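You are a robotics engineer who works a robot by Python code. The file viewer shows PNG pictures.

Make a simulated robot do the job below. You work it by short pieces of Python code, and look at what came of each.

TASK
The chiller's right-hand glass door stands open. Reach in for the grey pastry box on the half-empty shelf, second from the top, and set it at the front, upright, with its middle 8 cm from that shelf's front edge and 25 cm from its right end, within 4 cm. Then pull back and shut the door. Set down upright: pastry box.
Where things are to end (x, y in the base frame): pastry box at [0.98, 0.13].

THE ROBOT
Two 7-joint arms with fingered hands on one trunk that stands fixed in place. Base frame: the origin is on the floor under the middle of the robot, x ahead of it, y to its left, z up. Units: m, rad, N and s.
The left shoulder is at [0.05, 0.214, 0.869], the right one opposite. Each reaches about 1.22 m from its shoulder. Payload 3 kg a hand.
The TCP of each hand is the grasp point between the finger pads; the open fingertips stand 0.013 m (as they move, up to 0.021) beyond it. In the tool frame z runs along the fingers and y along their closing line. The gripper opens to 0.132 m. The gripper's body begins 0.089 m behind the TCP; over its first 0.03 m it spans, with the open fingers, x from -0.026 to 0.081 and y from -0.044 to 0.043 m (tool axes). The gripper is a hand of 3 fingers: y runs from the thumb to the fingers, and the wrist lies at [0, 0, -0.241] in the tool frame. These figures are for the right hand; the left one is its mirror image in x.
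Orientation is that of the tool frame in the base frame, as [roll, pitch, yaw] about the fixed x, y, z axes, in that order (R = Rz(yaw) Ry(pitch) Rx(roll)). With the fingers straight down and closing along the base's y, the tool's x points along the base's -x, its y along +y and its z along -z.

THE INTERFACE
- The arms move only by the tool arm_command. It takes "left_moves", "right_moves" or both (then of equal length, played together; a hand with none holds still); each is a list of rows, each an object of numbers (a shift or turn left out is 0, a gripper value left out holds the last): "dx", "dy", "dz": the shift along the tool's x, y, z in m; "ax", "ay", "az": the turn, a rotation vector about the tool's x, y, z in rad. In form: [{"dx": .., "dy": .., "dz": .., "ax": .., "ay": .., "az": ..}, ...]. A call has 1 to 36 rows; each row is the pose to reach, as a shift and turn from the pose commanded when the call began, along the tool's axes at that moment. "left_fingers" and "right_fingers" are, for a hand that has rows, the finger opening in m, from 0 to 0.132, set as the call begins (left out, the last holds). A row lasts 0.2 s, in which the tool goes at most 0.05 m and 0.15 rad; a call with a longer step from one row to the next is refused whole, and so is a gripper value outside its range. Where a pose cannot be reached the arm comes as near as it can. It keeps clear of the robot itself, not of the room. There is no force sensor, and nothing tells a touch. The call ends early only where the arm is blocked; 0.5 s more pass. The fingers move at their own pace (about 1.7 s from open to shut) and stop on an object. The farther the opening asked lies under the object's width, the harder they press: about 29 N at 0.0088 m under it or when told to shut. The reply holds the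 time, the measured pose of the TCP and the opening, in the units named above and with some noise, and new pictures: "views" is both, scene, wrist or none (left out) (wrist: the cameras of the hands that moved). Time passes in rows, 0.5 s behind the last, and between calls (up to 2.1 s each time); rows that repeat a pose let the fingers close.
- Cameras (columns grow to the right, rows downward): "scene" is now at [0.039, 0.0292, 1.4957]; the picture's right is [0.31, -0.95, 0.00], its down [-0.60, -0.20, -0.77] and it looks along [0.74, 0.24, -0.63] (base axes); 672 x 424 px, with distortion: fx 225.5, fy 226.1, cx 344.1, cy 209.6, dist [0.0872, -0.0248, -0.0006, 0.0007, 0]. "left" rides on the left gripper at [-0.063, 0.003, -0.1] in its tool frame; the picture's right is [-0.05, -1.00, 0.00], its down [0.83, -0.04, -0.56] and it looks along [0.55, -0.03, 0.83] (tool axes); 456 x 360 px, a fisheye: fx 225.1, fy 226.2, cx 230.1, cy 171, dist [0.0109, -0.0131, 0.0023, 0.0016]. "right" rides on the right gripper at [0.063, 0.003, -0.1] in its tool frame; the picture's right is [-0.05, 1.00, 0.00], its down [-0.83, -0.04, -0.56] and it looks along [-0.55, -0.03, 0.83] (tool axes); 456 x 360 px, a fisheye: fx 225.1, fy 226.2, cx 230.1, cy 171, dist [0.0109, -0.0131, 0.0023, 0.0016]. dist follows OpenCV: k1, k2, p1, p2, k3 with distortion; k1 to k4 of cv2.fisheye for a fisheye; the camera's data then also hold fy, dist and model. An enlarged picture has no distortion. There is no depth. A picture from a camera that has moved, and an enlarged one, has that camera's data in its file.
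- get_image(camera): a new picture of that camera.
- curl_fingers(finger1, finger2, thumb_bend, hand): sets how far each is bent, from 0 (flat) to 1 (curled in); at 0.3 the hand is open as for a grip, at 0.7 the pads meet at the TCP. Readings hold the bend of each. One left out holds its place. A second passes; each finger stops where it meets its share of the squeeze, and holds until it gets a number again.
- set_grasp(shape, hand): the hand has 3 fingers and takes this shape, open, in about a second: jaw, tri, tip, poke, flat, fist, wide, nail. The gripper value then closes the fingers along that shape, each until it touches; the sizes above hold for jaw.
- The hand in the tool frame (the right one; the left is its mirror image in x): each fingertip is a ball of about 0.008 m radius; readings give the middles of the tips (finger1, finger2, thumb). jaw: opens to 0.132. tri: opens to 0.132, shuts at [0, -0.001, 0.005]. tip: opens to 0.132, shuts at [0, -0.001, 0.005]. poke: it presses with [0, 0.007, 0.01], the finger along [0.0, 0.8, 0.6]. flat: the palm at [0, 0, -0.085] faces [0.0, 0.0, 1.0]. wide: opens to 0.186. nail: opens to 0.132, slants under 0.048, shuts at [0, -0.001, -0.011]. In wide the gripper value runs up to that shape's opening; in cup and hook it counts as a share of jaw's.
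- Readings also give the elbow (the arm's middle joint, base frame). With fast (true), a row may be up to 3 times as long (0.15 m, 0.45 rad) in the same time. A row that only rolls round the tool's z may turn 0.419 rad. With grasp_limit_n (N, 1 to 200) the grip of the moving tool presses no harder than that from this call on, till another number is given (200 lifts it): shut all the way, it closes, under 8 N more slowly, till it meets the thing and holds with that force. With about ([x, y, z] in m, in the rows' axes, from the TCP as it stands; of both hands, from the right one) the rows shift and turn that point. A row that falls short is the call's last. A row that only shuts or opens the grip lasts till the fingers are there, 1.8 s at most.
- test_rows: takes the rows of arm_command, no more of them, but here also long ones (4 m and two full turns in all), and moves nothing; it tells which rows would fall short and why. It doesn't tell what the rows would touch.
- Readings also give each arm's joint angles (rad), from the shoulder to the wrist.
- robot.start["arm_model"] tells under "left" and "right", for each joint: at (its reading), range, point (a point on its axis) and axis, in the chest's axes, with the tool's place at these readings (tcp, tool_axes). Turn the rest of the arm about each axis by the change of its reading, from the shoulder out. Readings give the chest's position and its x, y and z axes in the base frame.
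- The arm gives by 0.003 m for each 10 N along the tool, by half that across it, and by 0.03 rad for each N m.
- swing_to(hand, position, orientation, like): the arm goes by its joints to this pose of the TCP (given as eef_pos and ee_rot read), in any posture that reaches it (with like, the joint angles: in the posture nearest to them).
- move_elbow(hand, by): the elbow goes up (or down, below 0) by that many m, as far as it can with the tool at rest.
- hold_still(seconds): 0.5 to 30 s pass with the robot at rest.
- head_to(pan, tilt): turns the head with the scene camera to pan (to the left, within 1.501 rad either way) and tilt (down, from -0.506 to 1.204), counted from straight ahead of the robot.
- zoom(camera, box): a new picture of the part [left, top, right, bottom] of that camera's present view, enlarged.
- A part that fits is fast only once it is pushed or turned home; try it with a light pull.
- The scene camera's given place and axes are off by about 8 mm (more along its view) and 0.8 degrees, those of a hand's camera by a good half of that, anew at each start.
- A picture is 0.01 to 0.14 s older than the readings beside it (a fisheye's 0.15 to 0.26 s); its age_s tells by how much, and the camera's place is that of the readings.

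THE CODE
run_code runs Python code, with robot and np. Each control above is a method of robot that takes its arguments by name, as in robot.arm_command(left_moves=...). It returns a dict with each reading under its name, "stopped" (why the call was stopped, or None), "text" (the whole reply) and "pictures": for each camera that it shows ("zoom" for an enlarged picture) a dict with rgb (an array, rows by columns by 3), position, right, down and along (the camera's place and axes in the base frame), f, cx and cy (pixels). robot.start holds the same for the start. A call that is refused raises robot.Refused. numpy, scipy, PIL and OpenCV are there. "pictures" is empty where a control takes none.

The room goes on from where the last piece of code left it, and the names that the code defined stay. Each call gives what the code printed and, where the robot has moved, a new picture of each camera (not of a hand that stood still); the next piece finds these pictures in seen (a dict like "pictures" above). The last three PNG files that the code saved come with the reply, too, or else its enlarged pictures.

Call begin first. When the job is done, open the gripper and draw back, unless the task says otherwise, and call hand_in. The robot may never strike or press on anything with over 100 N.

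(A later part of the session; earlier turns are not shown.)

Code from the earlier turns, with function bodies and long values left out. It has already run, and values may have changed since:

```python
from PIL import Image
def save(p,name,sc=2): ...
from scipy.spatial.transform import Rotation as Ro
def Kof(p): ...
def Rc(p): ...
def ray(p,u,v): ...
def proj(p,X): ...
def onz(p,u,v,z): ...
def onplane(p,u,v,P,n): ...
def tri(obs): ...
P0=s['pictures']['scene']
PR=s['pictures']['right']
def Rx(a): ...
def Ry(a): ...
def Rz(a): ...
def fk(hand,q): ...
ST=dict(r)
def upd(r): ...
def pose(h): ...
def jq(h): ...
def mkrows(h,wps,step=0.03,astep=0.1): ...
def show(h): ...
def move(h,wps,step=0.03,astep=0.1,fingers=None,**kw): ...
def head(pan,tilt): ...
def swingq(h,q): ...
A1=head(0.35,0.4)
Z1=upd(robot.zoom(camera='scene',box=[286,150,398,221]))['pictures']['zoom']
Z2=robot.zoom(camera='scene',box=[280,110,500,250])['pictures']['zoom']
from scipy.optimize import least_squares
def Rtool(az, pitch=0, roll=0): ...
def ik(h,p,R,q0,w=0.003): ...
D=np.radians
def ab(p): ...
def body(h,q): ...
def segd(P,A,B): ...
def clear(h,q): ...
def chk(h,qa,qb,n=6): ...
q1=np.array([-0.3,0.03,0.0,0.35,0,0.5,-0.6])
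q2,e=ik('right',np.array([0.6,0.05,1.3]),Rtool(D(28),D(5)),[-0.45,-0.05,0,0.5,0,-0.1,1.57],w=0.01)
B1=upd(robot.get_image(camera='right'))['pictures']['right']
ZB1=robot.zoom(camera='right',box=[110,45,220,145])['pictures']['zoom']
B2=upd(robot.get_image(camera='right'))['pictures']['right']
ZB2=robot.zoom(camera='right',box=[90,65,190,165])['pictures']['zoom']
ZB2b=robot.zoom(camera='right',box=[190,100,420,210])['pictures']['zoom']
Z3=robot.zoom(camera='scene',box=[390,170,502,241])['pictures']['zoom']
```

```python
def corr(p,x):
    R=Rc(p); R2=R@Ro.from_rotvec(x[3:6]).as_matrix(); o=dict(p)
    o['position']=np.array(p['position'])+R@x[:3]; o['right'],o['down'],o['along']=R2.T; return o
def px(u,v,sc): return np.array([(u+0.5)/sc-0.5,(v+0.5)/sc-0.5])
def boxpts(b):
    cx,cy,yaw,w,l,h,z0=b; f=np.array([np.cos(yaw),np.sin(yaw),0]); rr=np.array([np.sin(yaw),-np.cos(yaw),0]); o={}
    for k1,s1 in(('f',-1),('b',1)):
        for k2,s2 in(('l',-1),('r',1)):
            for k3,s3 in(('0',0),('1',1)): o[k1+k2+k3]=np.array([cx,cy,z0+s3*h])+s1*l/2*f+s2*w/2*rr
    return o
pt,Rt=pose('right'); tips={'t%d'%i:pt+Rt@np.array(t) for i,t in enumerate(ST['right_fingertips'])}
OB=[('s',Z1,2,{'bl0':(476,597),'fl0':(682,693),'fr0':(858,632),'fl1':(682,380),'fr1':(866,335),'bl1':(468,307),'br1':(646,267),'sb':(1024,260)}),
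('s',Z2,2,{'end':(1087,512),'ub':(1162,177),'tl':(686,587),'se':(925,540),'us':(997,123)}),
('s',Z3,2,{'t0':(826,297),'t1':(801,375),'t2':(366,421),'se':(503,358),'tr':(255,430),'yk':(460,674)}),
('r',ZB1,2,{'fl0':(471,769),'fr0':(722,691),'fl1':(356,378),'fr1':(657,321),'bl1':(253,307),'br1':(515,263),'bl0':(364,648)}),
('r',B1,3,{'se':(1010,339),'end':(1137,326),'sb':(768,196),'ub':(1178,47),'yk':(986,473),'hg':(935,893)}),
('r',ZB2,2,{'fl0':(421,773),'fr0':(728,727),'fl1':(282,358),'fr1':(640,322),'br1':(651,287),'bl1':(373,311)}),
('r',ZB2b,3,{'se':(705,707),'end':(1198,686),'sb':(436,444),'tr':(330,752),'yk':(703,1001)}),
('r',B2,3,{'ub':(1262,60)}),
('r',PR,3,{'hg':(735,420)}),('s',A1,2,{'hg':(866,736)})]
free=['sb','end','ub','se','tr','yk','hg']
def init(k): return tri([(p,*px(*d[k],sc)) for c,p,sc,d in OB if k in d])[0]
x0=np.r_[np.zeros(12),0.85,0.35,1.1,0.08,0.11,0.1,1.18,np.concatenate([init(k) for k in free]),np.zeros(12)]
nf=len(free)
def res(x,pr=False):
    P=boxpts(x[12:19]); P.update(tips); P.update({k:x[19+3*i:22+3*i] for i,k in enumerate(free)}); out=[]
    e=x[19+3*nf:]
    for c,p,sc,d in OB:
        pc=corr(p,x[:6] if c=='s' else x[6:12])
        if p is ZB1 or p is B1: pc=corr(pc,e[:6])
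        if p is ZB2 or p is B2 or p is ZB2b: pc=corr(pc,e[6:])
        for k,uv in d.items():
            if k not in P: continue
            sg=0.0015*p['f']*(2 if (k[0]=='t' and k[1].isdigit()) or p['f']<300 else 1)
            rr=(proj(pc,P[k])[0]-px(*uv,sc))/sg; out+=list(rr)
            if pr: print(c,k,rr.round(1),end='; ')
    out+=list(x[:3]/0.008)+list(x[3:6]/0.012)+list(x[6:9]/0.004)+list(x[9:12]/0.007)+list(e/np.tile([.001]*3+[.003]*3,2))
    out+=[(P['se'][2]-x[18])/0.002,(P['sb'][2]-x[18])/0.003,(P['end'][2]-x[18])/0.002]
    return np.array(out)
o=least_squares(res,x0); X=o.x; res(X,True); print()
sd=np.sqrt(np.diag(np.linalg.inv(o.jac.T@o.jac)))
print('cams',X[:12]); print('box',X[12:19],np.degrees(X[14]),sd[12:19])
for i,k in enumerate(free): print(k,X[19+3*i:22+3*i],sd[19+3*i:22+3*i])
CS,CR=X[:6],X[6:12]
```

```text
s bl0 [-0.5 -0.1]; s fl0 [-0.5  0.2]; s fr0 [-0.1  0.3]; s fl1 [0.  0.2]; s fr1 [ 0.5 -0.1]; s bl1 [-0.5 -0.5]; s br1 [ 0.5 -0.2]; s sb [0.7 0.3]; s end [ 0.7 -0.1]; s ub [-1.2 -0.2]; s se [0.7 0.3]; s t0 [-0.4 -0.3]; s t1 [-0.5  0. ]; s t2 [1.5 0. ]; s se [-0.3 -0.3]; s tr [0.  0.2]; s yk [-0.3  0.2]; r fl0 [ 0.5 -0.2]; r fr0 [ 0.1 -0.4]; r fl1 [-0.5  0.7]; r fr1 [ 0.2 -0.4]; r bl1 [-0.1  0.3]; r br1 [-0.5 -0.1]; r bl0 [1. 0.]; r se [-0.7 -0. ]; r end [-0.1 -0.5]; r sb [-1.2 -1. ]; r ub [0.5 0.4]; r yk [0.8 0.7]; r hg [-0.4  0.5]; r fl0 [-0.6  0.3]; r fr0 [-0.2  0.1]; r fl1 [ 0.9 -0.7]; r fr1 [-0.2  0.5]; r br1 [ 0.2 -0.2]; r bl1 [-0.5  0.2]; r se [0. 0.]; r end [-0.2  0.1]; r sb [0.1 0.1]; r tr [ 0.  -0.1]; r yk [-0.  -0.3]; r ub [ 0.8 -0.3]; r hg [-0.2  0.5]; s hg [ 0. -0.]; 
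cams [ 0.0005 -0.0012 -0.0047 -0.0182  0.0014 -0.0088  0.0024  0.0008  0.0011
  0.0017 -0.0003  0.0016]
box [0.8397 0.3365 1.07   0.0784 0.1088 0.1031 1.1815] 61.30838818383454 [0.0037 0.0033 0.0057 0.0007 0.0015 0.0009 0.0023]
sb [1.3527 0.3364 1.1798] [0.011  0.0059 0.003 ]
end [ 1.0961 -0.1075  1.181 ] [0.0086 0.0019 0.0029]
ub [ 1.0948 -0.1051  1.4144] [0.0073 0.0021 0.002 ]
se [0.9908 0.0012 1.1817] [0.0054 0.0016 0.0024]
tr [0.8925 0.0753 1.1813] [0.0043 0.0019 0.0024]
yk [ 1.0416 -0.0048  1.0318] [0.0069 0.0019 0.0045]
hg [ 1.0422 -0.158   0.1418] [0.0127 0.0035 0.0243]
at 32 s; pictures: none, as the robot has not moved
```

```python
cs=lambda p:corr(p,CS); cr=lambda p:corr(p,CR)
for a,b in [((465,427),(256,530)),((603,472),(222,655)),((898,305),(1128,430)),((968,363),(1186,560))]:
    Xp,e=tri([(cs(Z3),*px(*a,2)),(cr(B2),*px(*b,3))]); print(Rt.T@(Xp-pt),np.round(e,4))
print(Rt.T@(onplane(cs(Z3),*px(800,570,2),pt,Rt[:,0])-pt))
BOX=X[12:19].copy(); yaw=BOX[2]; fb=np.array([np.cos(yaw),np.sin(yaw),0]); BC=np.array([BOX[0],BOX[1],BOX[6]+BOX[5]/2])
# left door edge from the two wrist views
print(tri([(cr(B1),*px(570,1030,3)),(cr(PR),*px(1005,150,3)),(cs(P0),*px(648,655,2))]))
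qc=jq('right')
for nm,p,az,pi in [('pre',BC-0.14*fb+[0,0,0.01],61.3,0),('grasp',BC-0.018*fb+[0,0,0.01],61.3,0),('grasp',BC-0.018*fb+[0,0,0.01],61.3,5),('lift',BC-0.018*fb+[0,0,0.04],61.3,0),('put',[0.967,0.118,1.243],43.5,0),('put',[0.967,0.118,1.243],43.5,5),('put',[0.967,0.118,1.27],43.5,0)]:
    q,e=ik('right',np.array(p),Rtool(D(az),D(pi)),qc,w=0.002); print(nm,np.array(p),az,pi,q,round(e,4),{k:float(v) for k,v in clear('right',q).items()}); print('   ',ab(fk('right',q)[2][[6,9,11,12,13]]).round(2).tolist())
```

```text
[ 0.0085 -0.0703 -0.0196] [0.0007 0.0007]
[ 0.0097 -0.0572 -0.0503] [0.0009 0.0009]
[ 0.018   0.0741 -0.0169] [0.0006 0.0006]
[ 0.017   0.0637 -0.0478] [0.0012 0.0012]
[ 0.     -0.0318 -0.0871]
(array([0.5376, 0.3099, 0.1549]), [np.float64(0.005727045486974738), np.float64(0.0038997392145731563), np.float64(0.0053330023992124165)])
pre [0.7725 0.2137 1.2431] 61.3 0 [-0.5771  0.1934  0.2906  0.3302 -1.6351 -0.2411  2.5692] 0.0 {'door': 0.216, 'left': 0.15, 'bmax': 0.156, 'head': 0.121}
    [[-0.54, -0.56, 1.28], [-0.41, -0.39, 1.32], [-0.36, -0.27, 1.27], [-0.35, -0.19, 1.25], [-0.36, -0.12, 1.24]]
grasp [0.8311 0.3207 1.2431] 61.3 0 [-0.5933  0.2984  0.1527  0.2064 -1.5583 -0.2341  2.8764] 0.0001 {'door': 0.28, 'left': 0.183, 'bmax': 0.273, 'head': 0.118}
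    [[-0.56, -0.47, 1.23], [-0.46, -0.28, 1.28], [-0.4, -0.15, 1.26], [-0.39, -0.08, 1.25], [-0.39, -0.0, 1.24]]
grasp [0.8311 0.3207 1.2431] 61.3 5 [-0.3934  0.2929  0.0052  0.2083 -1.5185 -0.2255  3.002 ] 0.006 {'door': 0.282, 'left': 0.18, 'bmax': 0.27, 'head': 0.136}
    [[-0.54, -0.48, 1.23], [-0.46, -0.28, 1.3], [-0.41, -0.15, 1.28], [-0.39, -0.08, 1.27], [-0.4, -0.0, 1.26]]
lift [0.8311 0.3207 1.2731] 61.3 0 [-0.5567  0.2974  0.1219  0.1885 -1.616  -0.2318  3.002 ] 0.0001 {'door': 0.28, 'left': 0.183, 'bmax': 0.273, 'head': 0.123}
    [[-0.56, -0.47, 1.23], [-0.46, -0.28, 1.29], [-0.4, -0.15, 1.28], [-0.39, -0.08, 1.28], [-0.39, -0.0, 1.27]]
put [0.967 0.118 1.243] 43.5 0 [-0.3592  0.325   0.1389  0.1689 -1.5902 -0.2077  2.975 ] 0.0001 {'door': 0.131, 'left': 0.34, 'bmax': 0.203, 'head': 0.139}
    [[-0.5, -0.48, 1.21], [-0.36, -0.31, 1.26], [-0.28, -0.2, 1.25], [-0.25, -0.13, 1.25], [-0.23, -0.06, 1.24]]
put [0.967 0.118 1.243] 43.5 5 [-0.1706  0.3112  0.0025  0.1881 -1.4953 -0.1931  3.002 ] 0.0141 {'door': 0.137, 'left': 0.339, 'bmax': 0.197, 'head': 0.147}
    [[-0.49, -0.5, 1.22], [-0.37, -0.32, 1.28], [-0.28, -0.21, 1.26], [-0.25, -0.14, 1.26], [-0.24, -0.06, 1.25]]
put [0.967 0.118 1.27 ] 43.5 0 [-0.1706  0.3185  0.0051  0.1704 -1.4572 -0.1986  3.002 ] 0.0053 {'door': 0.133, 'left': 0.341, 'bmax': 0.201, 'head': 0.147}
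    [[-0.49, -0.49, 1.22], [-0.36, -0.32, 1.28], [-0.28, -0.2, 1.27], [-0.25, -0.13, 1.27], [-0.23, -0.06, 1.27]]
at 32 s; pictures: none, as the robot has not moved
```

```python
qa,e=ik('right',np.array([0.64,0.02,1.26]),Rtool(D(30),D(14)),[-0.4,-0.0,0.1,0.5,-1.5,-0.02,2.8],w=0.002); print(qa,e)
qc=jq('right')
qa=np.array([-0.33,-0.02,0.2,0.5,-1.0,0.0,2.1]); print(fk('right',qa)[:2])
qb=qa.copy(); qb[4]+=2.6; qb[6]-=2.6; print(fk('right',qb)[:2])
chk('right',qc,qa); chk('right',qa,qb,4)
PRE=BC-0.14*fb+[0,0,0.008]; RG=Rtool(yaw,D(2))
qp,e=ik('right',PRE,RG,[-0.5,0.19,0.25,0.33,1.55,0.24,-0.5],w=0.002); print(qp,e)
chk('right',qb,qp,8)
```

```text
[-0.2109 -0.0339 -0.0591  0.5451 -0.8969 -0.1481  2.4568] 6.731430216530357e-05
(array([ 0.6638, -0.0055,  1.2635]), array([[ 0.2647,  0.4944,  0.8279],
       [ 0.1987, -0.8681,  0.4549],
       [ 0.9436,  0.0441, -0.3281]]))
(array([ 0.6638, -0.0055,  1.2635]), array([[ 0.2647,  0.4944,  0.8279],
       [ 0.1987, -0.8681,  0.4549],
       [ 0.9436,  0.0441, -0.3281]]))
0.0 [ 0.7397 -0.0182  1.2691] {'door': 0.117, 'left': 0.281, 'bmax': -0.052, 'head': 0.144}
0.2 [ 0.7302 -0.0048  1.2767] {'door': 0.144, 'left': 0.264, 'bmax': -0.052, 'head': 0.144}
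0.4 [0.7175 0.004  1.2792] {'door': 0.172, 'left': 0.25, 'bmax': -0.056, 'head': 0.145}
0.6 [0.702  0.0071 1.2773] {'door': 0.195, 'left': 0.239, 'bmax': -0.061, 'head': 0.147}
0.8 [0.6841 0.0041 1.2717] {'door': 0.201, 'left': 0.234, 'bmax': -0.071, 'head': 0.149}
1.0 [ 0.6638 -0.0055  1.2635] {'door': 0.204, 'left': 0.234, 'bmax': -0.087, 'head': 0.149}
0.0 [ 0.6638 -0.0055  1.2635] {'door': 0.204, 'left': 0.234, 'bmax': -0.087, 'head': 0.149}
0.33 [ 0.6638 -0.0055  1.2635] {'door': 0.204, 'left': 0.234, 'bmax': -0.087, 'head': 0.149}
0.67 [ 0.6638 -0.0055  1.2635] {'door': 0.204, 'left': 0.234, 'bmax': -0.087, 'head': 0.149}
1.0 [ 0.6638 -0.0055  1.2635] {'door': 0.204, 'left': 0.234, 'bmax': -0.087, 'head': 0.149}
[-0.5208  0.1948  0.2396  0.3323  1.5287  0.2434 -0.5227] 4.5399615302254154e-07
0.0 [ 0.6638 -0.0055  1.2635] {'door': 0.204, 'left': 0.234, 'bmax': -0.087, 'head': 0.149}
0.14 [0.6876 0.0299 1.2687] {'door': 0.221, 'left': 0.212, 'bmax': -0.051, 'head': 0.148}
0.29 [0.709  0.0638 1.2714] {'door': 0.238, 'left': 0.194, 'bmax': -0.018, 'head': 0.143}
0.43 [0.7278 0.0963 1.2715] {'door': 0.232, 'left': 0.18, 'bmax': 0.019, 'head': 0.14}
0.57 [0.7438 0.1275 1.2686] {'door': 0.226, 'left': 0.169, 'bmax': 0.058, 'head': 0.136}
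0.71 [0.7567 0.1575 1.2627] {'door': 0.222, 'left': 0.161, 'bmax': 0.094, 'head': 0.132}
0.86 [0.7663 0.1862 1.2535] {'door': 0.219, 'left': 0.155, 'bmax': 0.127, 'head': 0.129}
1.0 [0.7725 0.2137 1.2411] {'door': 0.218, 'left': 0.15, 'bmax': 0.156, 'head': 0.126}
at 32 s; pictures: none, as the robot has not moved
```

```python
swingq('right',qa)
qb2=np.array([-0.4,0.03,0.2,0.47,1.45,0.12,-0.4]); print(fk('right',qb2)[:2]); chk('right',jq('right'),qb2,5)
swingq('right',qb2)
print(clear('right',jq('right')))
```

```text
right pos [0.6638, -0.0056, 1.2646] rot [3.009, -1.24, 0.645] open 0.1322 q [-0.323, -0.021, 0.192, 0.503, -1.019, -0.007, 2.133] stopped None
(array([0.648 , 0.1213, 1.2663]), array([[ 0.1672,  0.7684,  0.6177],
       [ 0.1753, -0.6397,  0.7484],
       [ 0.9702, -0.0169, -0.2417]]))
0.0 [ 0.6617 -0.0038  1.2639] {'door': 0.207, 'left': 0.232, 'bmax': -0.087, 'head': 0.149}
0.25 [ 0.6654 -0.0025  1.2301] {'door': 0.206, 'left': 0.232, 'bmax': -0.085, 'head': 0.149}
0.5 [0.6523 0.0297 1.2055] {'door': 0.24, 'left': 0.199, 'bmax': -0.079, 'head': 0.148}
0.75 [0.6399 0.0807 1.2161] {'door': 0.257, 'left': 0.15, 'bmax': -0.053, 'head': 0.146}
1.0 [0.648  0.1213 1.2663] {'door': 0.257, 'left': 0.119, 'bmax': -0.011, 'head': 0.145}
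right pos [0.6481, 0.1219, 1.2653] rot [-3.06, -1.324, 0.794] open 0.1322 q [-0.419, 0.028, 0.22, 0.469, 1.412, 0.108, -0.391] stopped None
{'door': np.float64(0.256), 'left': np.float64(0.12), 'bmax': np.float64(-0.012), 'head': np.float64(0.145)}
at 38 s; pictures: scene, right
```

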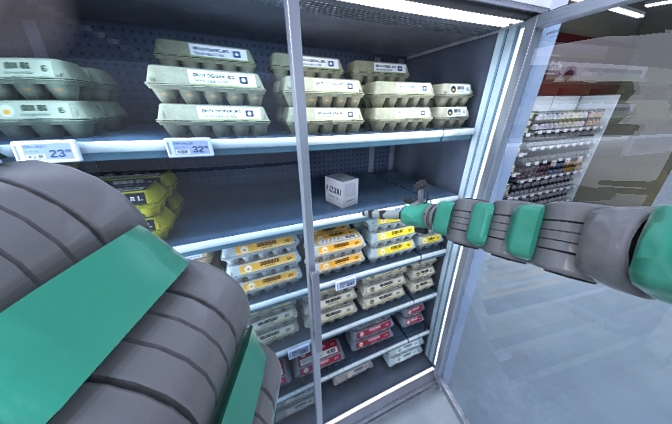

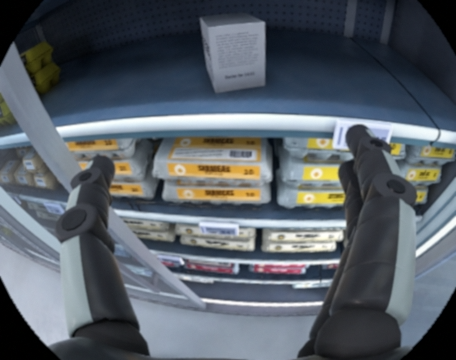

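```python
from PIL import ImageDraw
def overlay(p,b,name,sc=3,extra=[]):
    im=Image.fromarray(p['rgb']); im=im.resize((im.width*sc,im.height*sc),Image.LANCZOS); d=ImageDraw.Draw(im)
    for k,v in list(boxpts(b).items())+[('',e) for e in extra]:
        u=(proj(p,v)[0]+0.5)*sc-0.5; d.ellipse([u[0]-3,u[1]-3,u[0]+3,u[1]+3],outline='red' if k else 'lime')
    im.save(name)
RG=Rtool(yaw,D(2)); GZ=np.array([0,0,0.006])
wps=[(BC-0.19*fb+[0,0,0.02],RG),(BC-0.14*fb+GZ,RG)]
print(robot.test_rows(right_moves=mkrows('right',wps))['text'])
move('right',wps,step=0.02,astep=0.06)
upd(robot.hold_still(seconds=0.5))
B3=upd(robot.get_image(camera='right'))['pictures']['right']; overlay(cr(B3),BOX,'b3.png')
Z4=robot.zoom(camera='scene',box=[300,150,460,250])['pictures']['zoom']; overlay(cs(Z4),BOX,'z4.png',2)
print(clear('right',jq('right')))
```

```text
every row is in reach
right fingertips at the last pose, as now bent (base frame): [[0.84, 0.183, 1.253], [0.839, 0.182, 1.229], [0.708, 0.253, 1.24]]
right pos [0.7729, 0.2138, 1.2387] rot [3.07, -1.532, 1.147] open 0.1322 q [-0.567, 0.194, 0.278, 0.325, 1.445, 0.237, -0.497] stopped None
{'door': np.float64(0.216), 'left': np.float64(0.149), 'bmax': np.float64(0.155), 'head': np.float64(0.122)}
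at 40 s; pictures: scene, right, b3.png, z4.png
```

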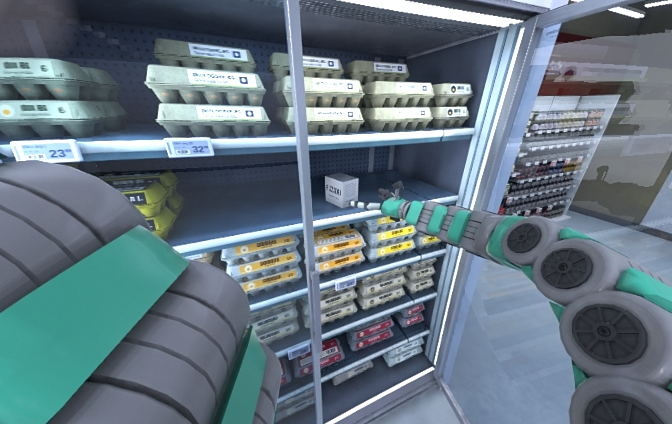

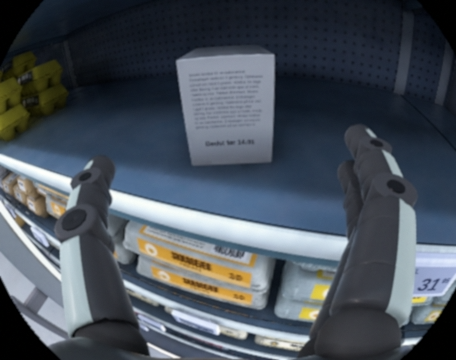

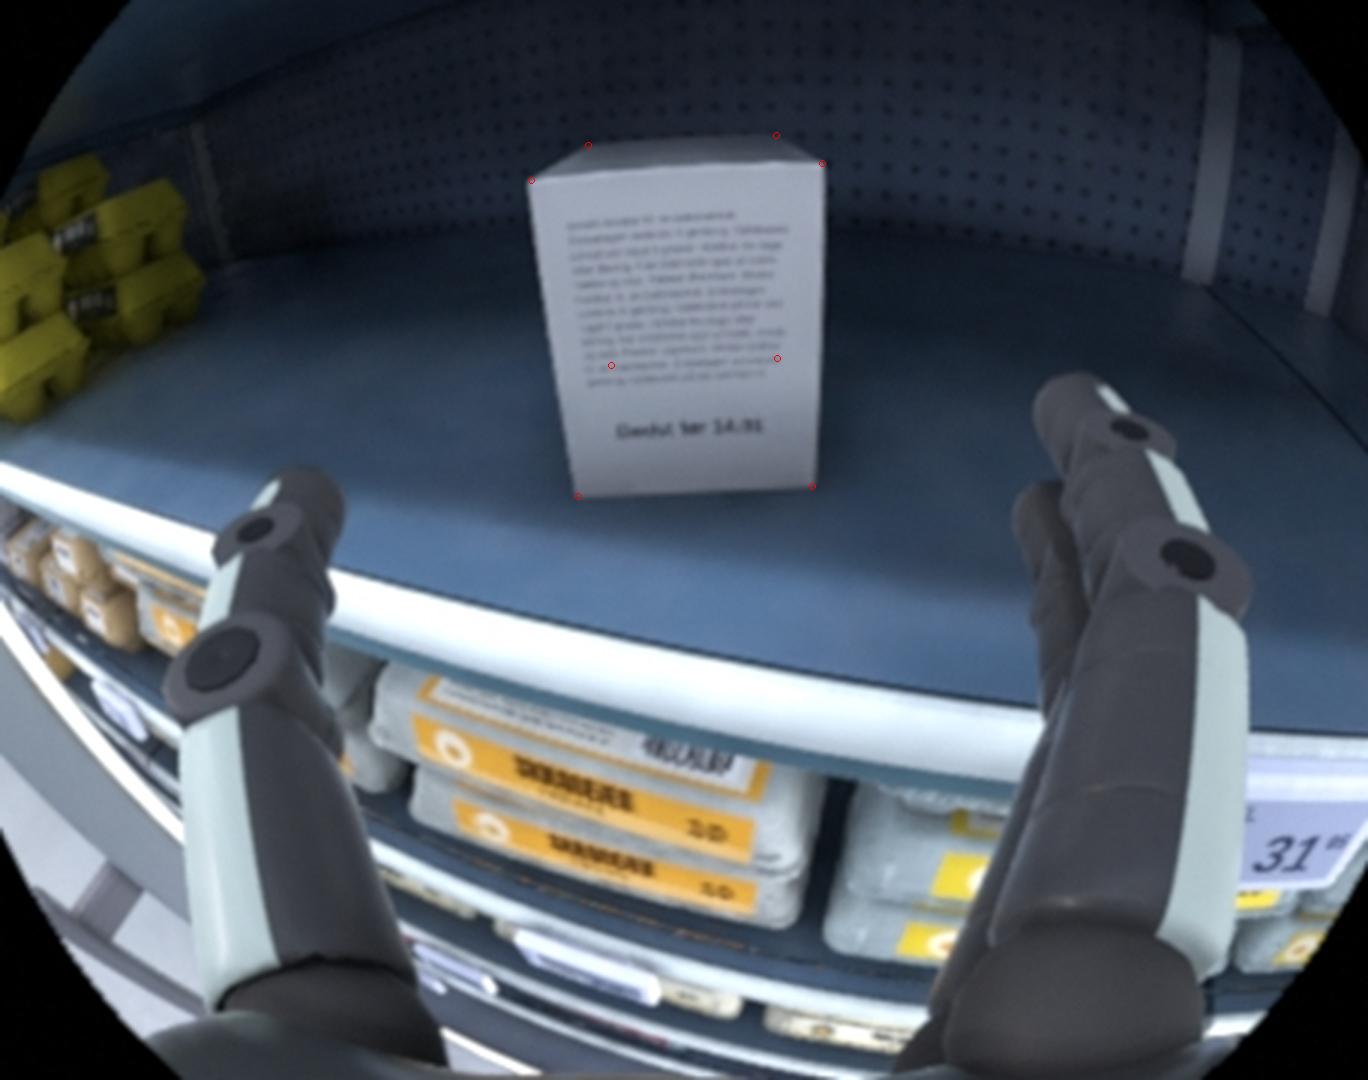

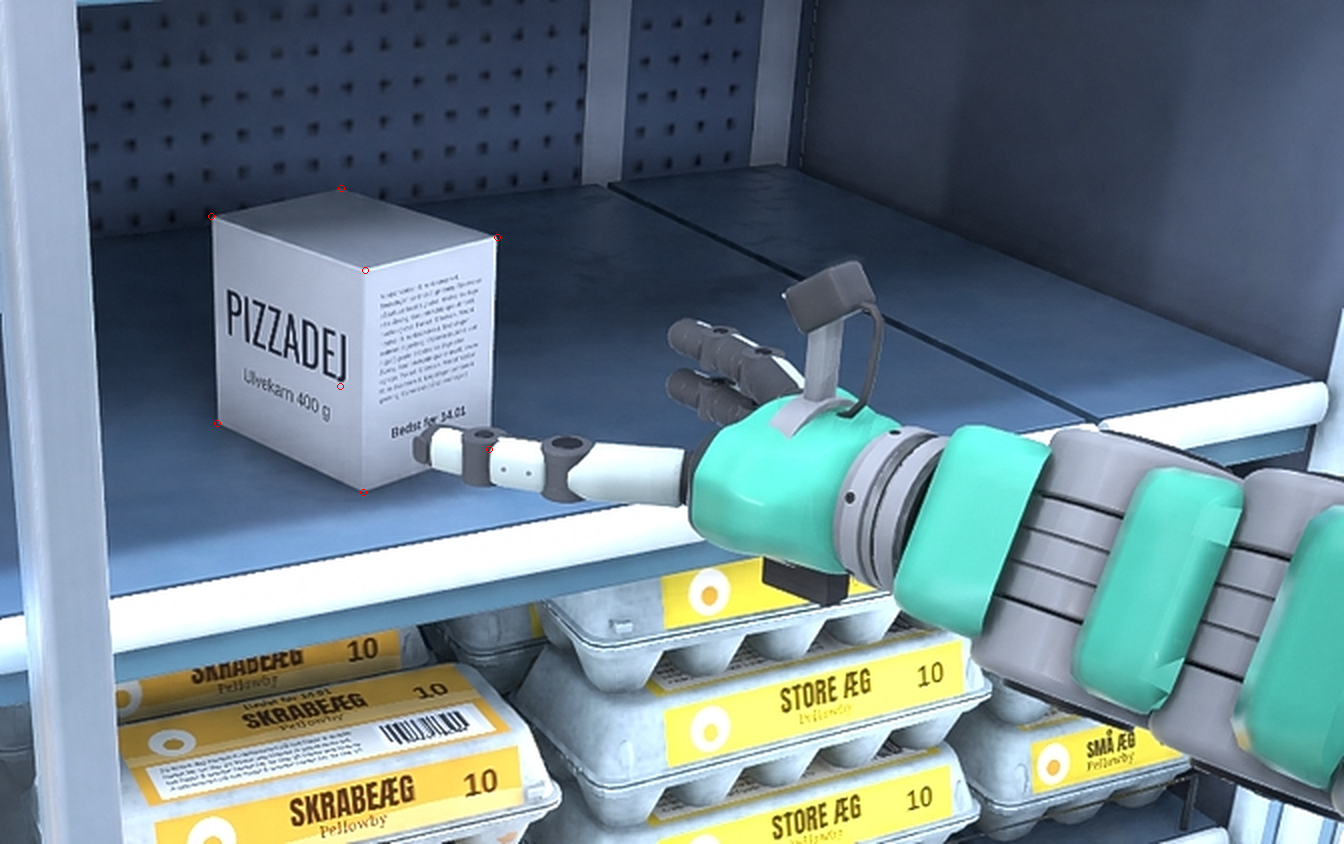

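```python
def intool(p,pt,Rt):
    o=dict(p); o['position']=Rt.T@(p['position']-pt)
    for k in('right','down','along'): o[k]=Rt.T@p[k]
    return o
p4,R4=pose('right')
T3=intool(cs(Z3),pt,Rt); T4=intool(cs(Z4),p4,R4)
for a,b in [((893,765),(763,585)),((1003,832),(827,605)),((1046,812),(846,598)),((1107,684),(851,497)),((1015,553),(787,437))]:
    print(tri([(T3,*px(*a,2)),(T4,*px(*b,2))]))
for y in(-0.02,0): print(onplane(T4,*px(827,605,2),[0,y,0],np.array([0,1,0])), onplane(T4,*px(975,668,2),[0,y,0],np.array([0,1,0])))
```

```text
(array([-0.0438, -0.0078, -0.1091]), [np.float64(0.0012253208256516096), np.float64(0.0012253208256515883)])
(array([-0.0422, -0.0079, -0.1385]), [np.float64(0.0016484527603565307), np.float64(0.0016484527603565975)])
(array([-0.0488,  0.0164, -0.1311]), [np.float64(0.00023495141044029165), np.float64(0.00023495141044034703)])
(array([ 0.0114, -0.0246, -0.1566]), [np.float64(0.001534518954610545), np.float64(0.0015345189546105786)])
(array([ 0.0275, -0.0267, -0.1298]), [np.float64(0.0008781336087235187), np.float64(0.0008781336087235293)])
[-0.0336 -0.02   -0.1483] [-0.0358 -0.02   -0.2099]
[-0.045   0.     -0.1344] [-0.0473  0.     -0.1983]
at 40 s; pictures: none, as the robot has not moved
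```

```python
GZ=np.array([0,0,0.012]); GP=BC-0.014*fb+GZ
wps=[(BC-0.11*fb+GZ,RG),(GP,RG)]
print(robot.test_rows(right_moves=mkrows('right',wps))['text'])
move('right',wps,step=0.012,astep=0.05)
upd(robot.hold_still(seconds=0.5)); show('right'); print(GP)
B4=upd(robot.get_image(camera='right'))['pictures']['right']; overlay(cr(B4),BOX,'b4.png',2)
Z5=robot.zoom(camera='scene',box=[300,150,460,250])['pictures']['zoom']; overlay(cs(Z5),BOX,'z5.png',2)
```

```text
every row is in reach
right fingertips at the last pose, as now bent (base frame): [[0.9, 0.293, 1.259], [0.899, 0.293, 1.235], [0.768, 0.363, 1.247]]
right pos [0.831, 0.3251, 1.248] rot [3.051, -1.533, 1.164] open 0.1322 q [-0.59, 0.302, 0.145, 0.19, 1.468, 0.232, -0.134] stopped None
right pos [0.831, 0.3252, 1.2477] rot [3.068, -1.534, 1.146] open 0.1322 q [-0.593, 0.3, 0.147, 0.19, 1.471, 0.232, -0.14] stopped None
[0.833  0.3242 1.2451]
at 43 s; pictures: scene, right, b4.png, z5.png
```

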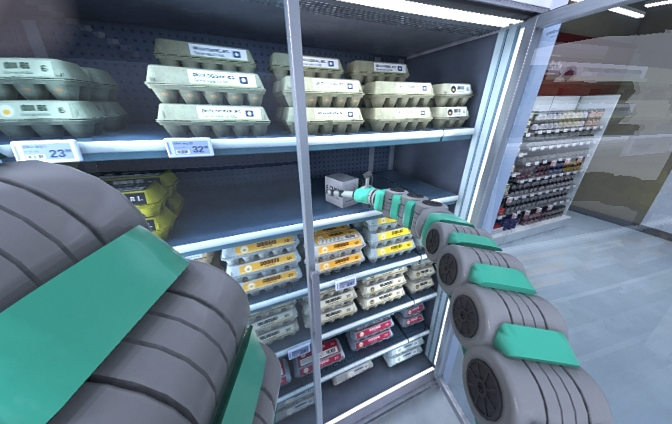

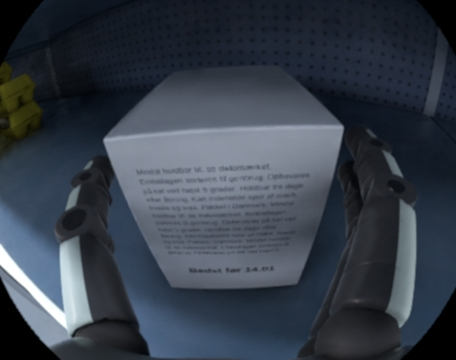

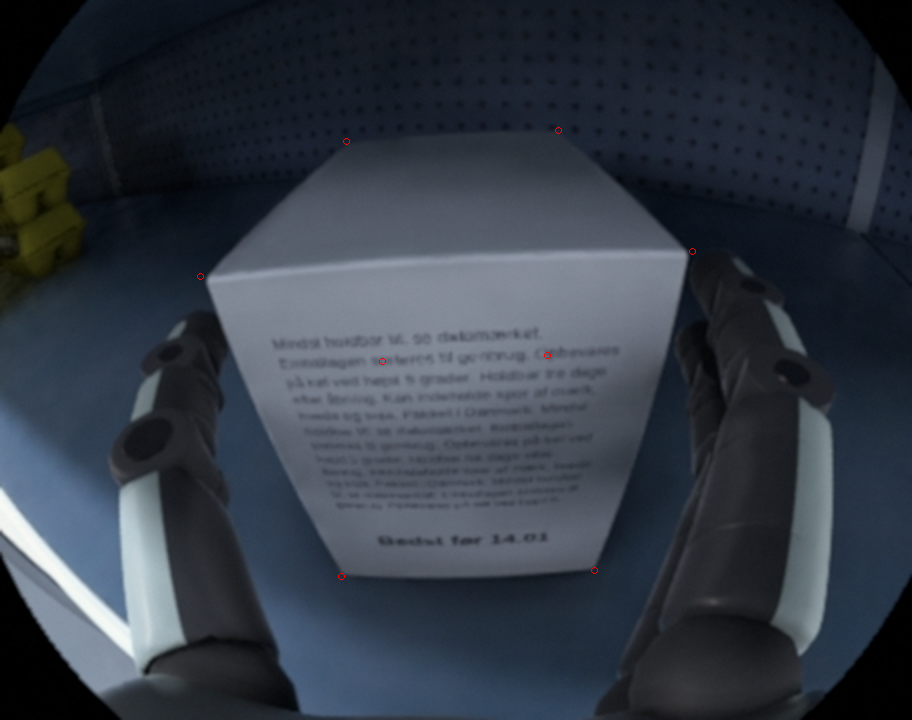

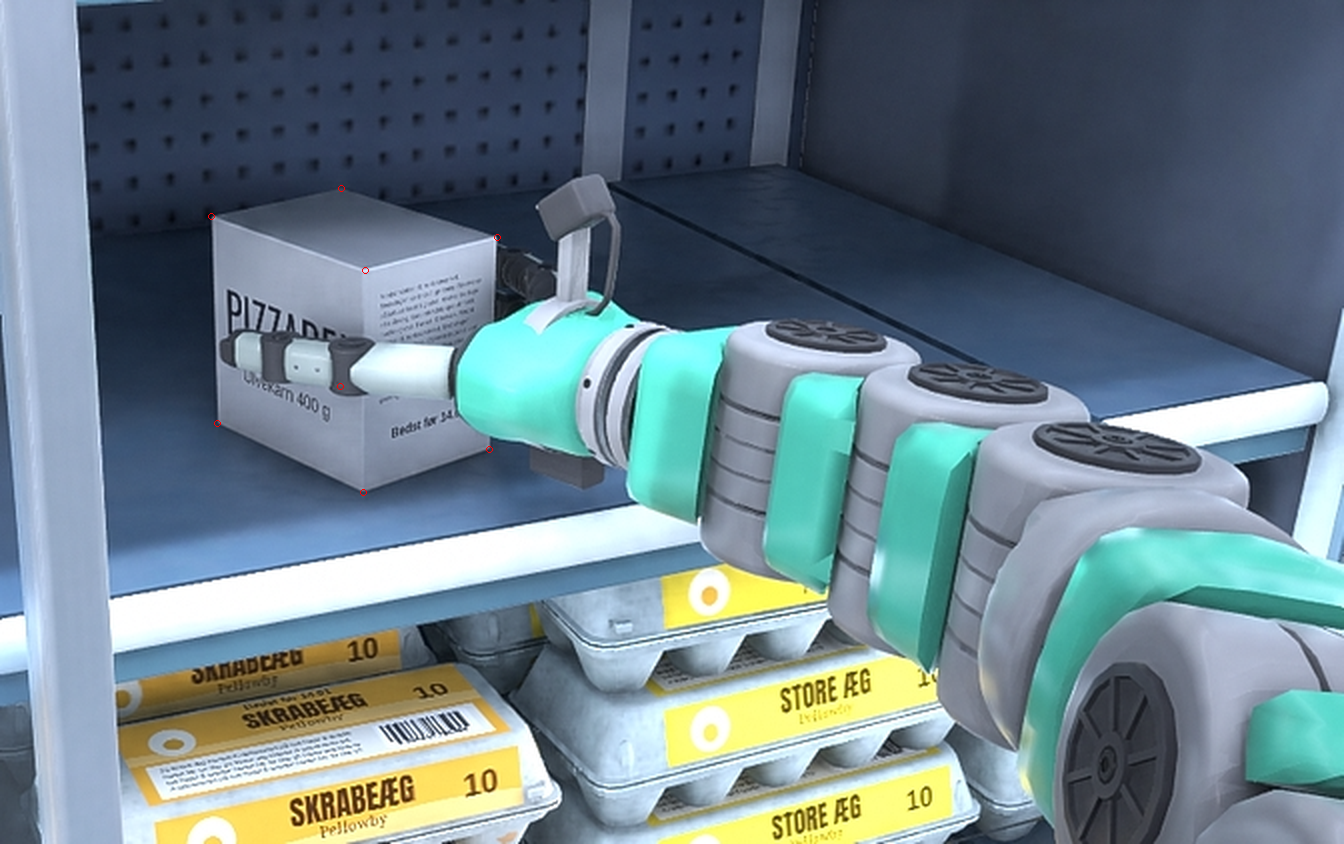

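```python
z0=dict(dx=0,dy=0,dz=0,ax=0,ay=0,az=0)
r=upd(robot.arm_command(right_moves=[dict(z0,dy=0.001)]*8,right_fingers=0.0,grasp_limit_n=20)); show('right'); print(ST['right_fingertips'],ST['right_bend'])
r=upd(robot.hold_still(seconds=0.6)); show('right'); print(ST['right_fingertips'],ST['right_bend'])
PG,RGm=pose('right')
B5=upd(robot.get_image(camera='right'))['pictures']['right']; overlay(cr(B5),BOX,'b5.png',2)
Z6=robot.zoom(camera='scene',box=[300,150,460,250])['pictures']['zoom']; overlay(cs(Z6),BOX,'z6.png',2)
```

```text
right pos [0.8333, 0.323, 1.2477] rot [3.07, -1.534, 1.146] open 0.0725 q [-0.592, 0.302, 0.145, 0.188, 1.468, 0.232, -0.133] stopped None
[[0.012, 0.0449, 0.0046], [-0.0122, 0.044, 0.005], [-0.0004, -0.0463, 0.0038]] [0.48, 0.48, 0.48]
right pos [0.8333, 0.3229, 1.2477] rot [3.07, -1.534, 1.146] open 0.0725 q [-0.592, 0.302, 0.145, 0.188, 1.468, 0.232, -0.133] stopped None
[[0.012, 0.0449, 0.0046], [-0.0122, 0.044, 0.005], [-0.0004, -0.0463, 0.0038]] [0.48, 0.48, 0.48]
at 48 s; pictures: scene, right, b5.png, z6.png
```

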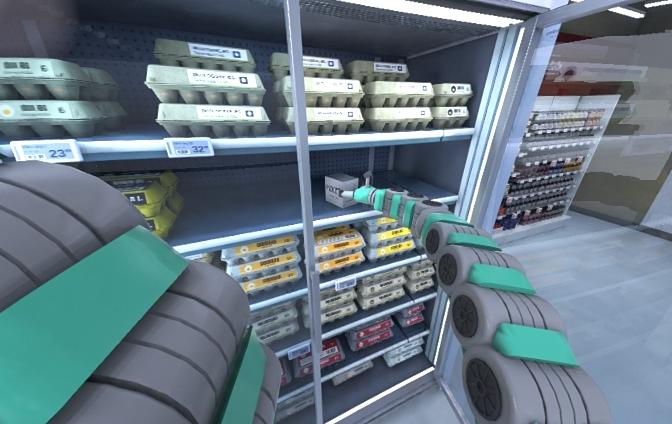

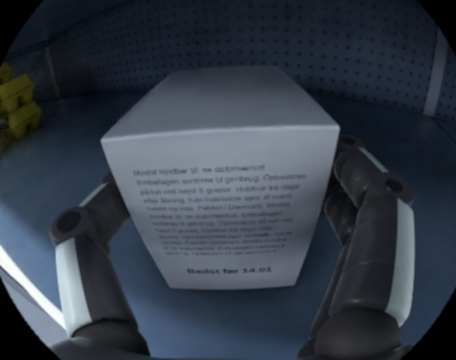

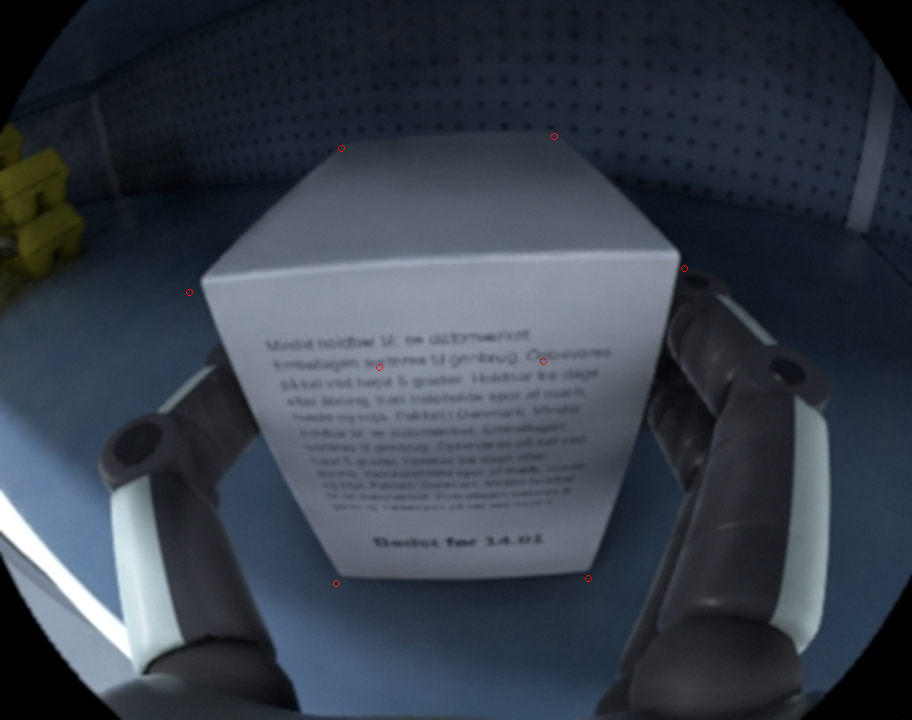

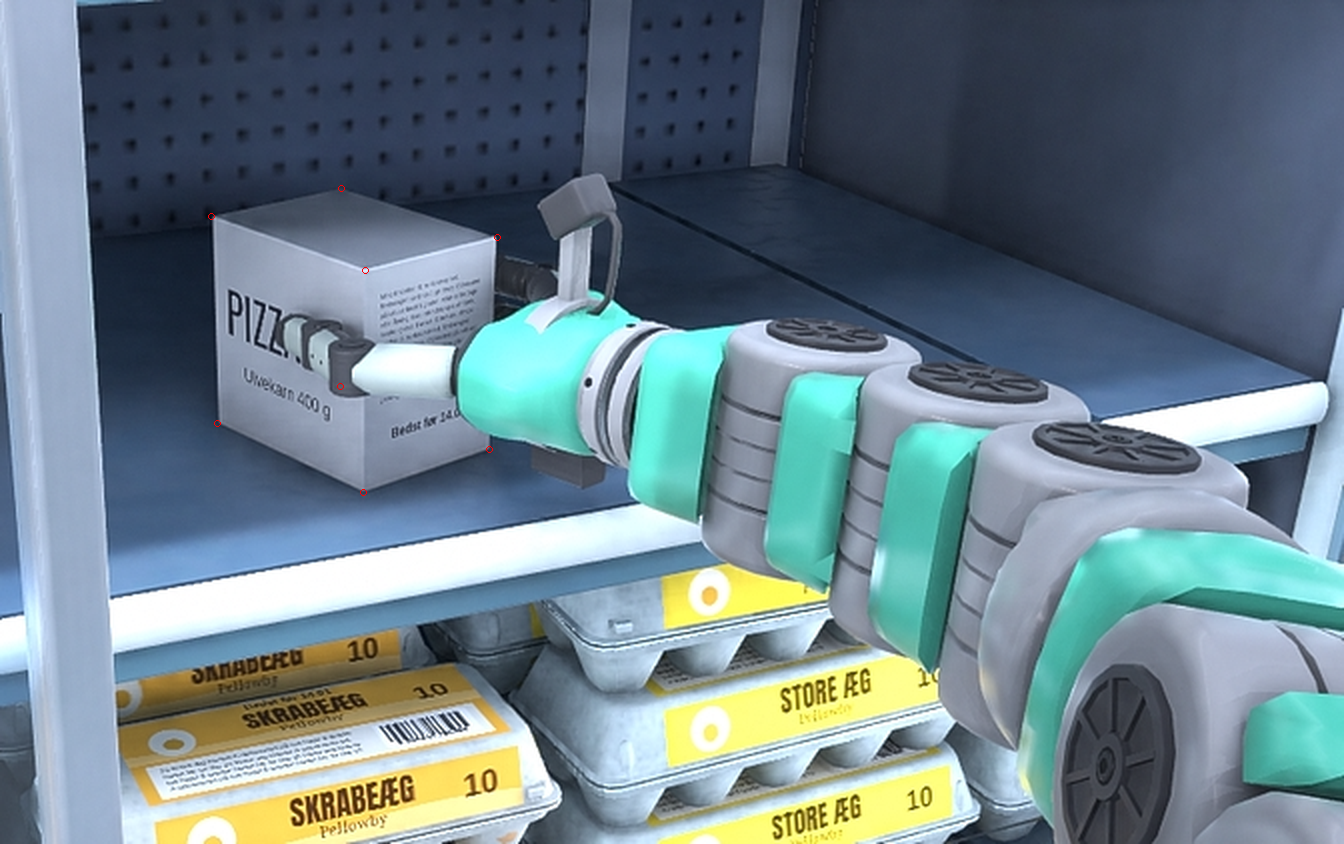

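```python
move('right',[(PG+[0,0,0.025],RGm)],step=0.006)
upd(robot.hold_still(seconds=0.6)); show('right')
B6=upd(robot.get_image(camera='right'))['pictures']['right']; save(B6,'b6.png',2)
Z7=robot.zoom(camera='scene',box=[300,150,460,250])['pictures']['zoom']
pl,Rl=pose('right'); b2=BOX.copy(); b2[6]+=pl[2]-PG[2]; overlay(cs(Z7),b2,'z7.png',2)
AZ=D(43.5); RP=Rz(AZ-yaw)@RGm; TP=np.array([0.98,0.13,BC[2]])+Rz(AZ-yaw)@(PG-BC); print(TP)
wps=[(TP+[0,0,0.025],RP),(TP,RP)]
print(robot.test_rows(right_moves=mkrows('right',wps,step=0.015))['text'])
print(ik('right',TP+[0,0,0.025],RP,jq('right')))
```

```text
right pos [0.8334, 0.3232, 1.2719] rot [3.082, -1.54, 1.132] open 0.0724 q [-0.553, 0.302, 0.117, 0.175, 1.436, 0.232, -0.038] stopped None
right pos [0.8331, 0.3236, 1.2722] rot [3.084, -1.539, 1.133] open 0.0724 q [-0.555, 0.302, 0.117, 0.175, 1.436, 0.232, -0.04] stopped None
[0.9697 0.119  1.2477]
every row is in reach
right fingertips at the last pose, as now bent (base frame): [[1.004, 0.09, 1.259], [1.003, 0.09, 1.235], [0.94, 0.155, 1.247]]
(array([-0.33  ,  0.3345,  0.113 ,  0.1257,  1.317 ,  0.2125,  0.1354]), np.float64(6.485231663432864e-05))
at 50 s; pictures: scene, right, b6.png, z7.png
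```

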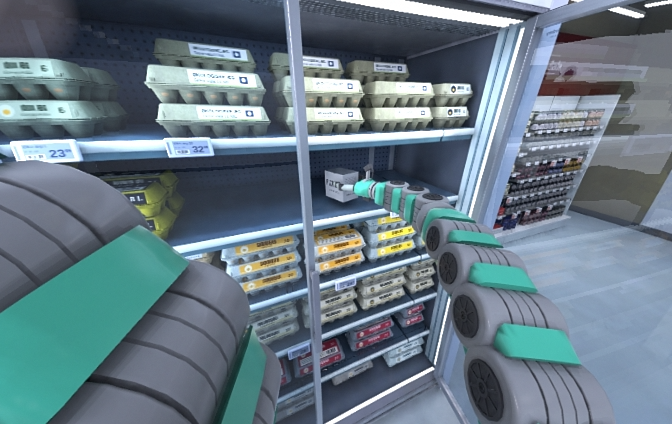

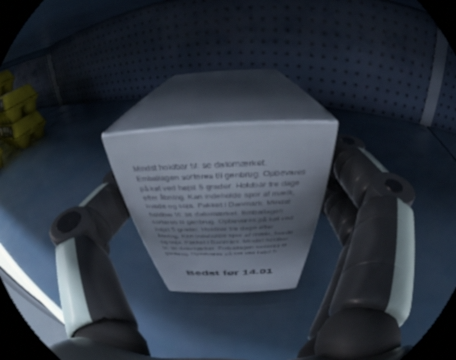

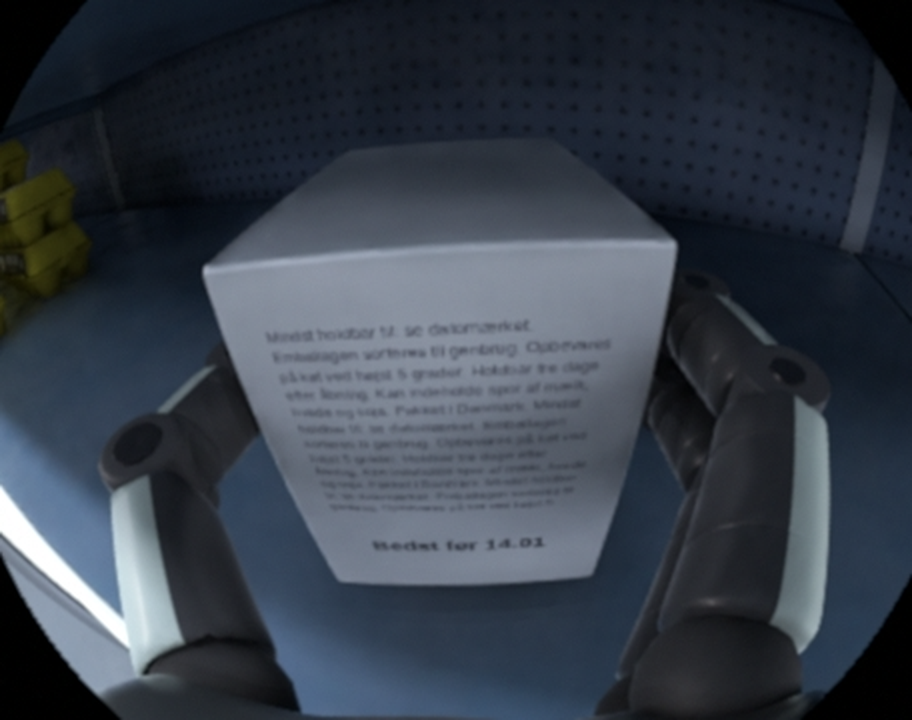

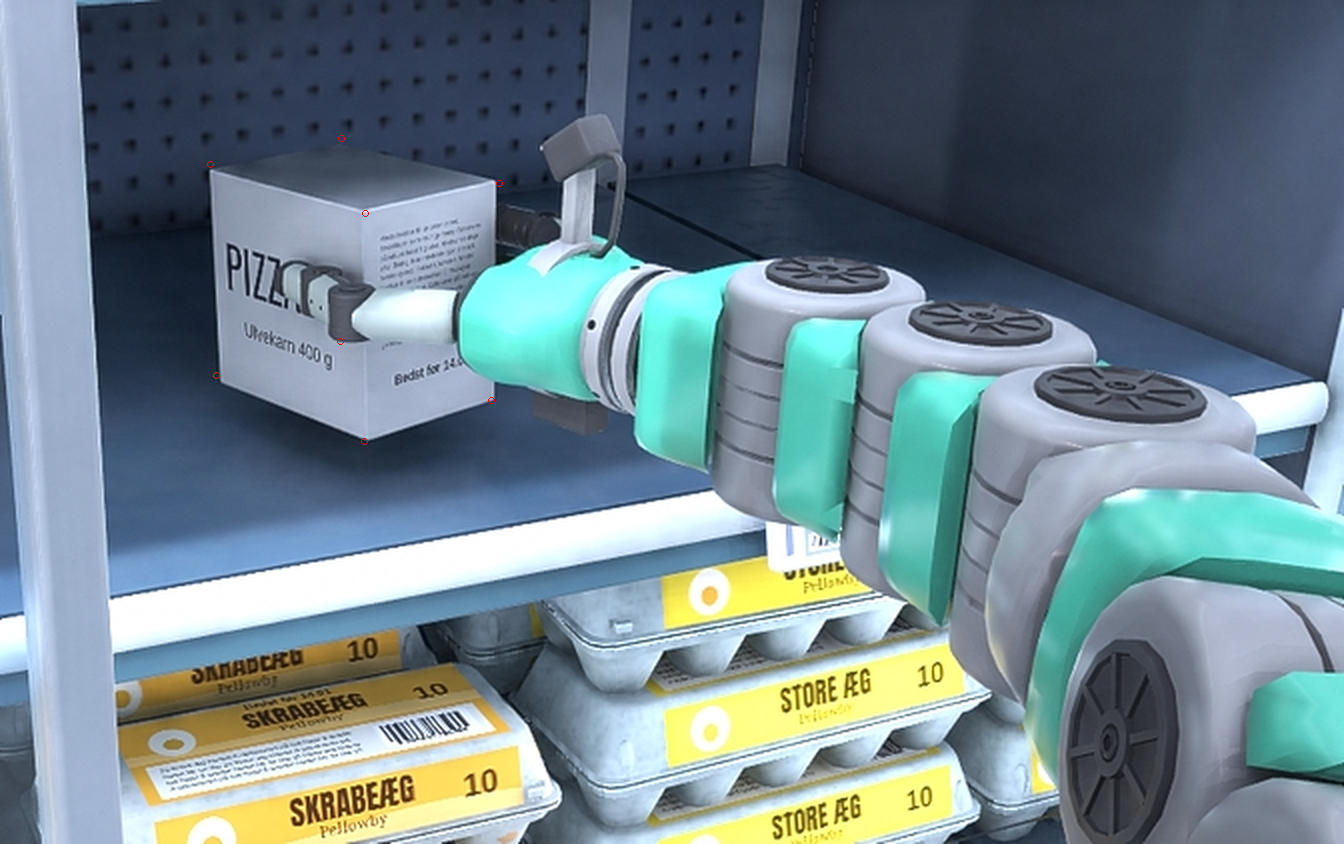

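```python
mid=(pl+TP)/2; mid[2]=1.28
move('right',[(mid,Rz((AZ-yaw)/2)@RGm),(TP+[0,0,0.028],RP)],step=0.015,astep=0.05)
print(clear('right',jq('right')))
B7=upd(robot.get_image(camera='right'))['pictures']['right']; save(B7,'b7.png',2)
Z8=robot.zoom(camera='scene',box=[350,140,480,222])['pictures']['zoom']
pl,Rl=pose('right'); b2=BOX.copy(); b2[:3]=[0.98,0.13,AZ]; b2[6]+=pl[2]-PG[2]; overlay(cs(Z8),b2,'z8.png',2)
```

```text
right pos [0.9696, 0.1184, 1.275] rot [3.073, -1.533, 0.83] open 0.0724 q [-0.365, 0.333, 0.136, 0.124, 1.281, 0.215, 0.148] stopped None
{'door': np.float64(0.13), 'left': np.float64(0.338), 'bmax': np.float64(0.205), 'head': np.float64(0.138)}
at 54 s; pictures: scene, right, b7.png, z8.png
```

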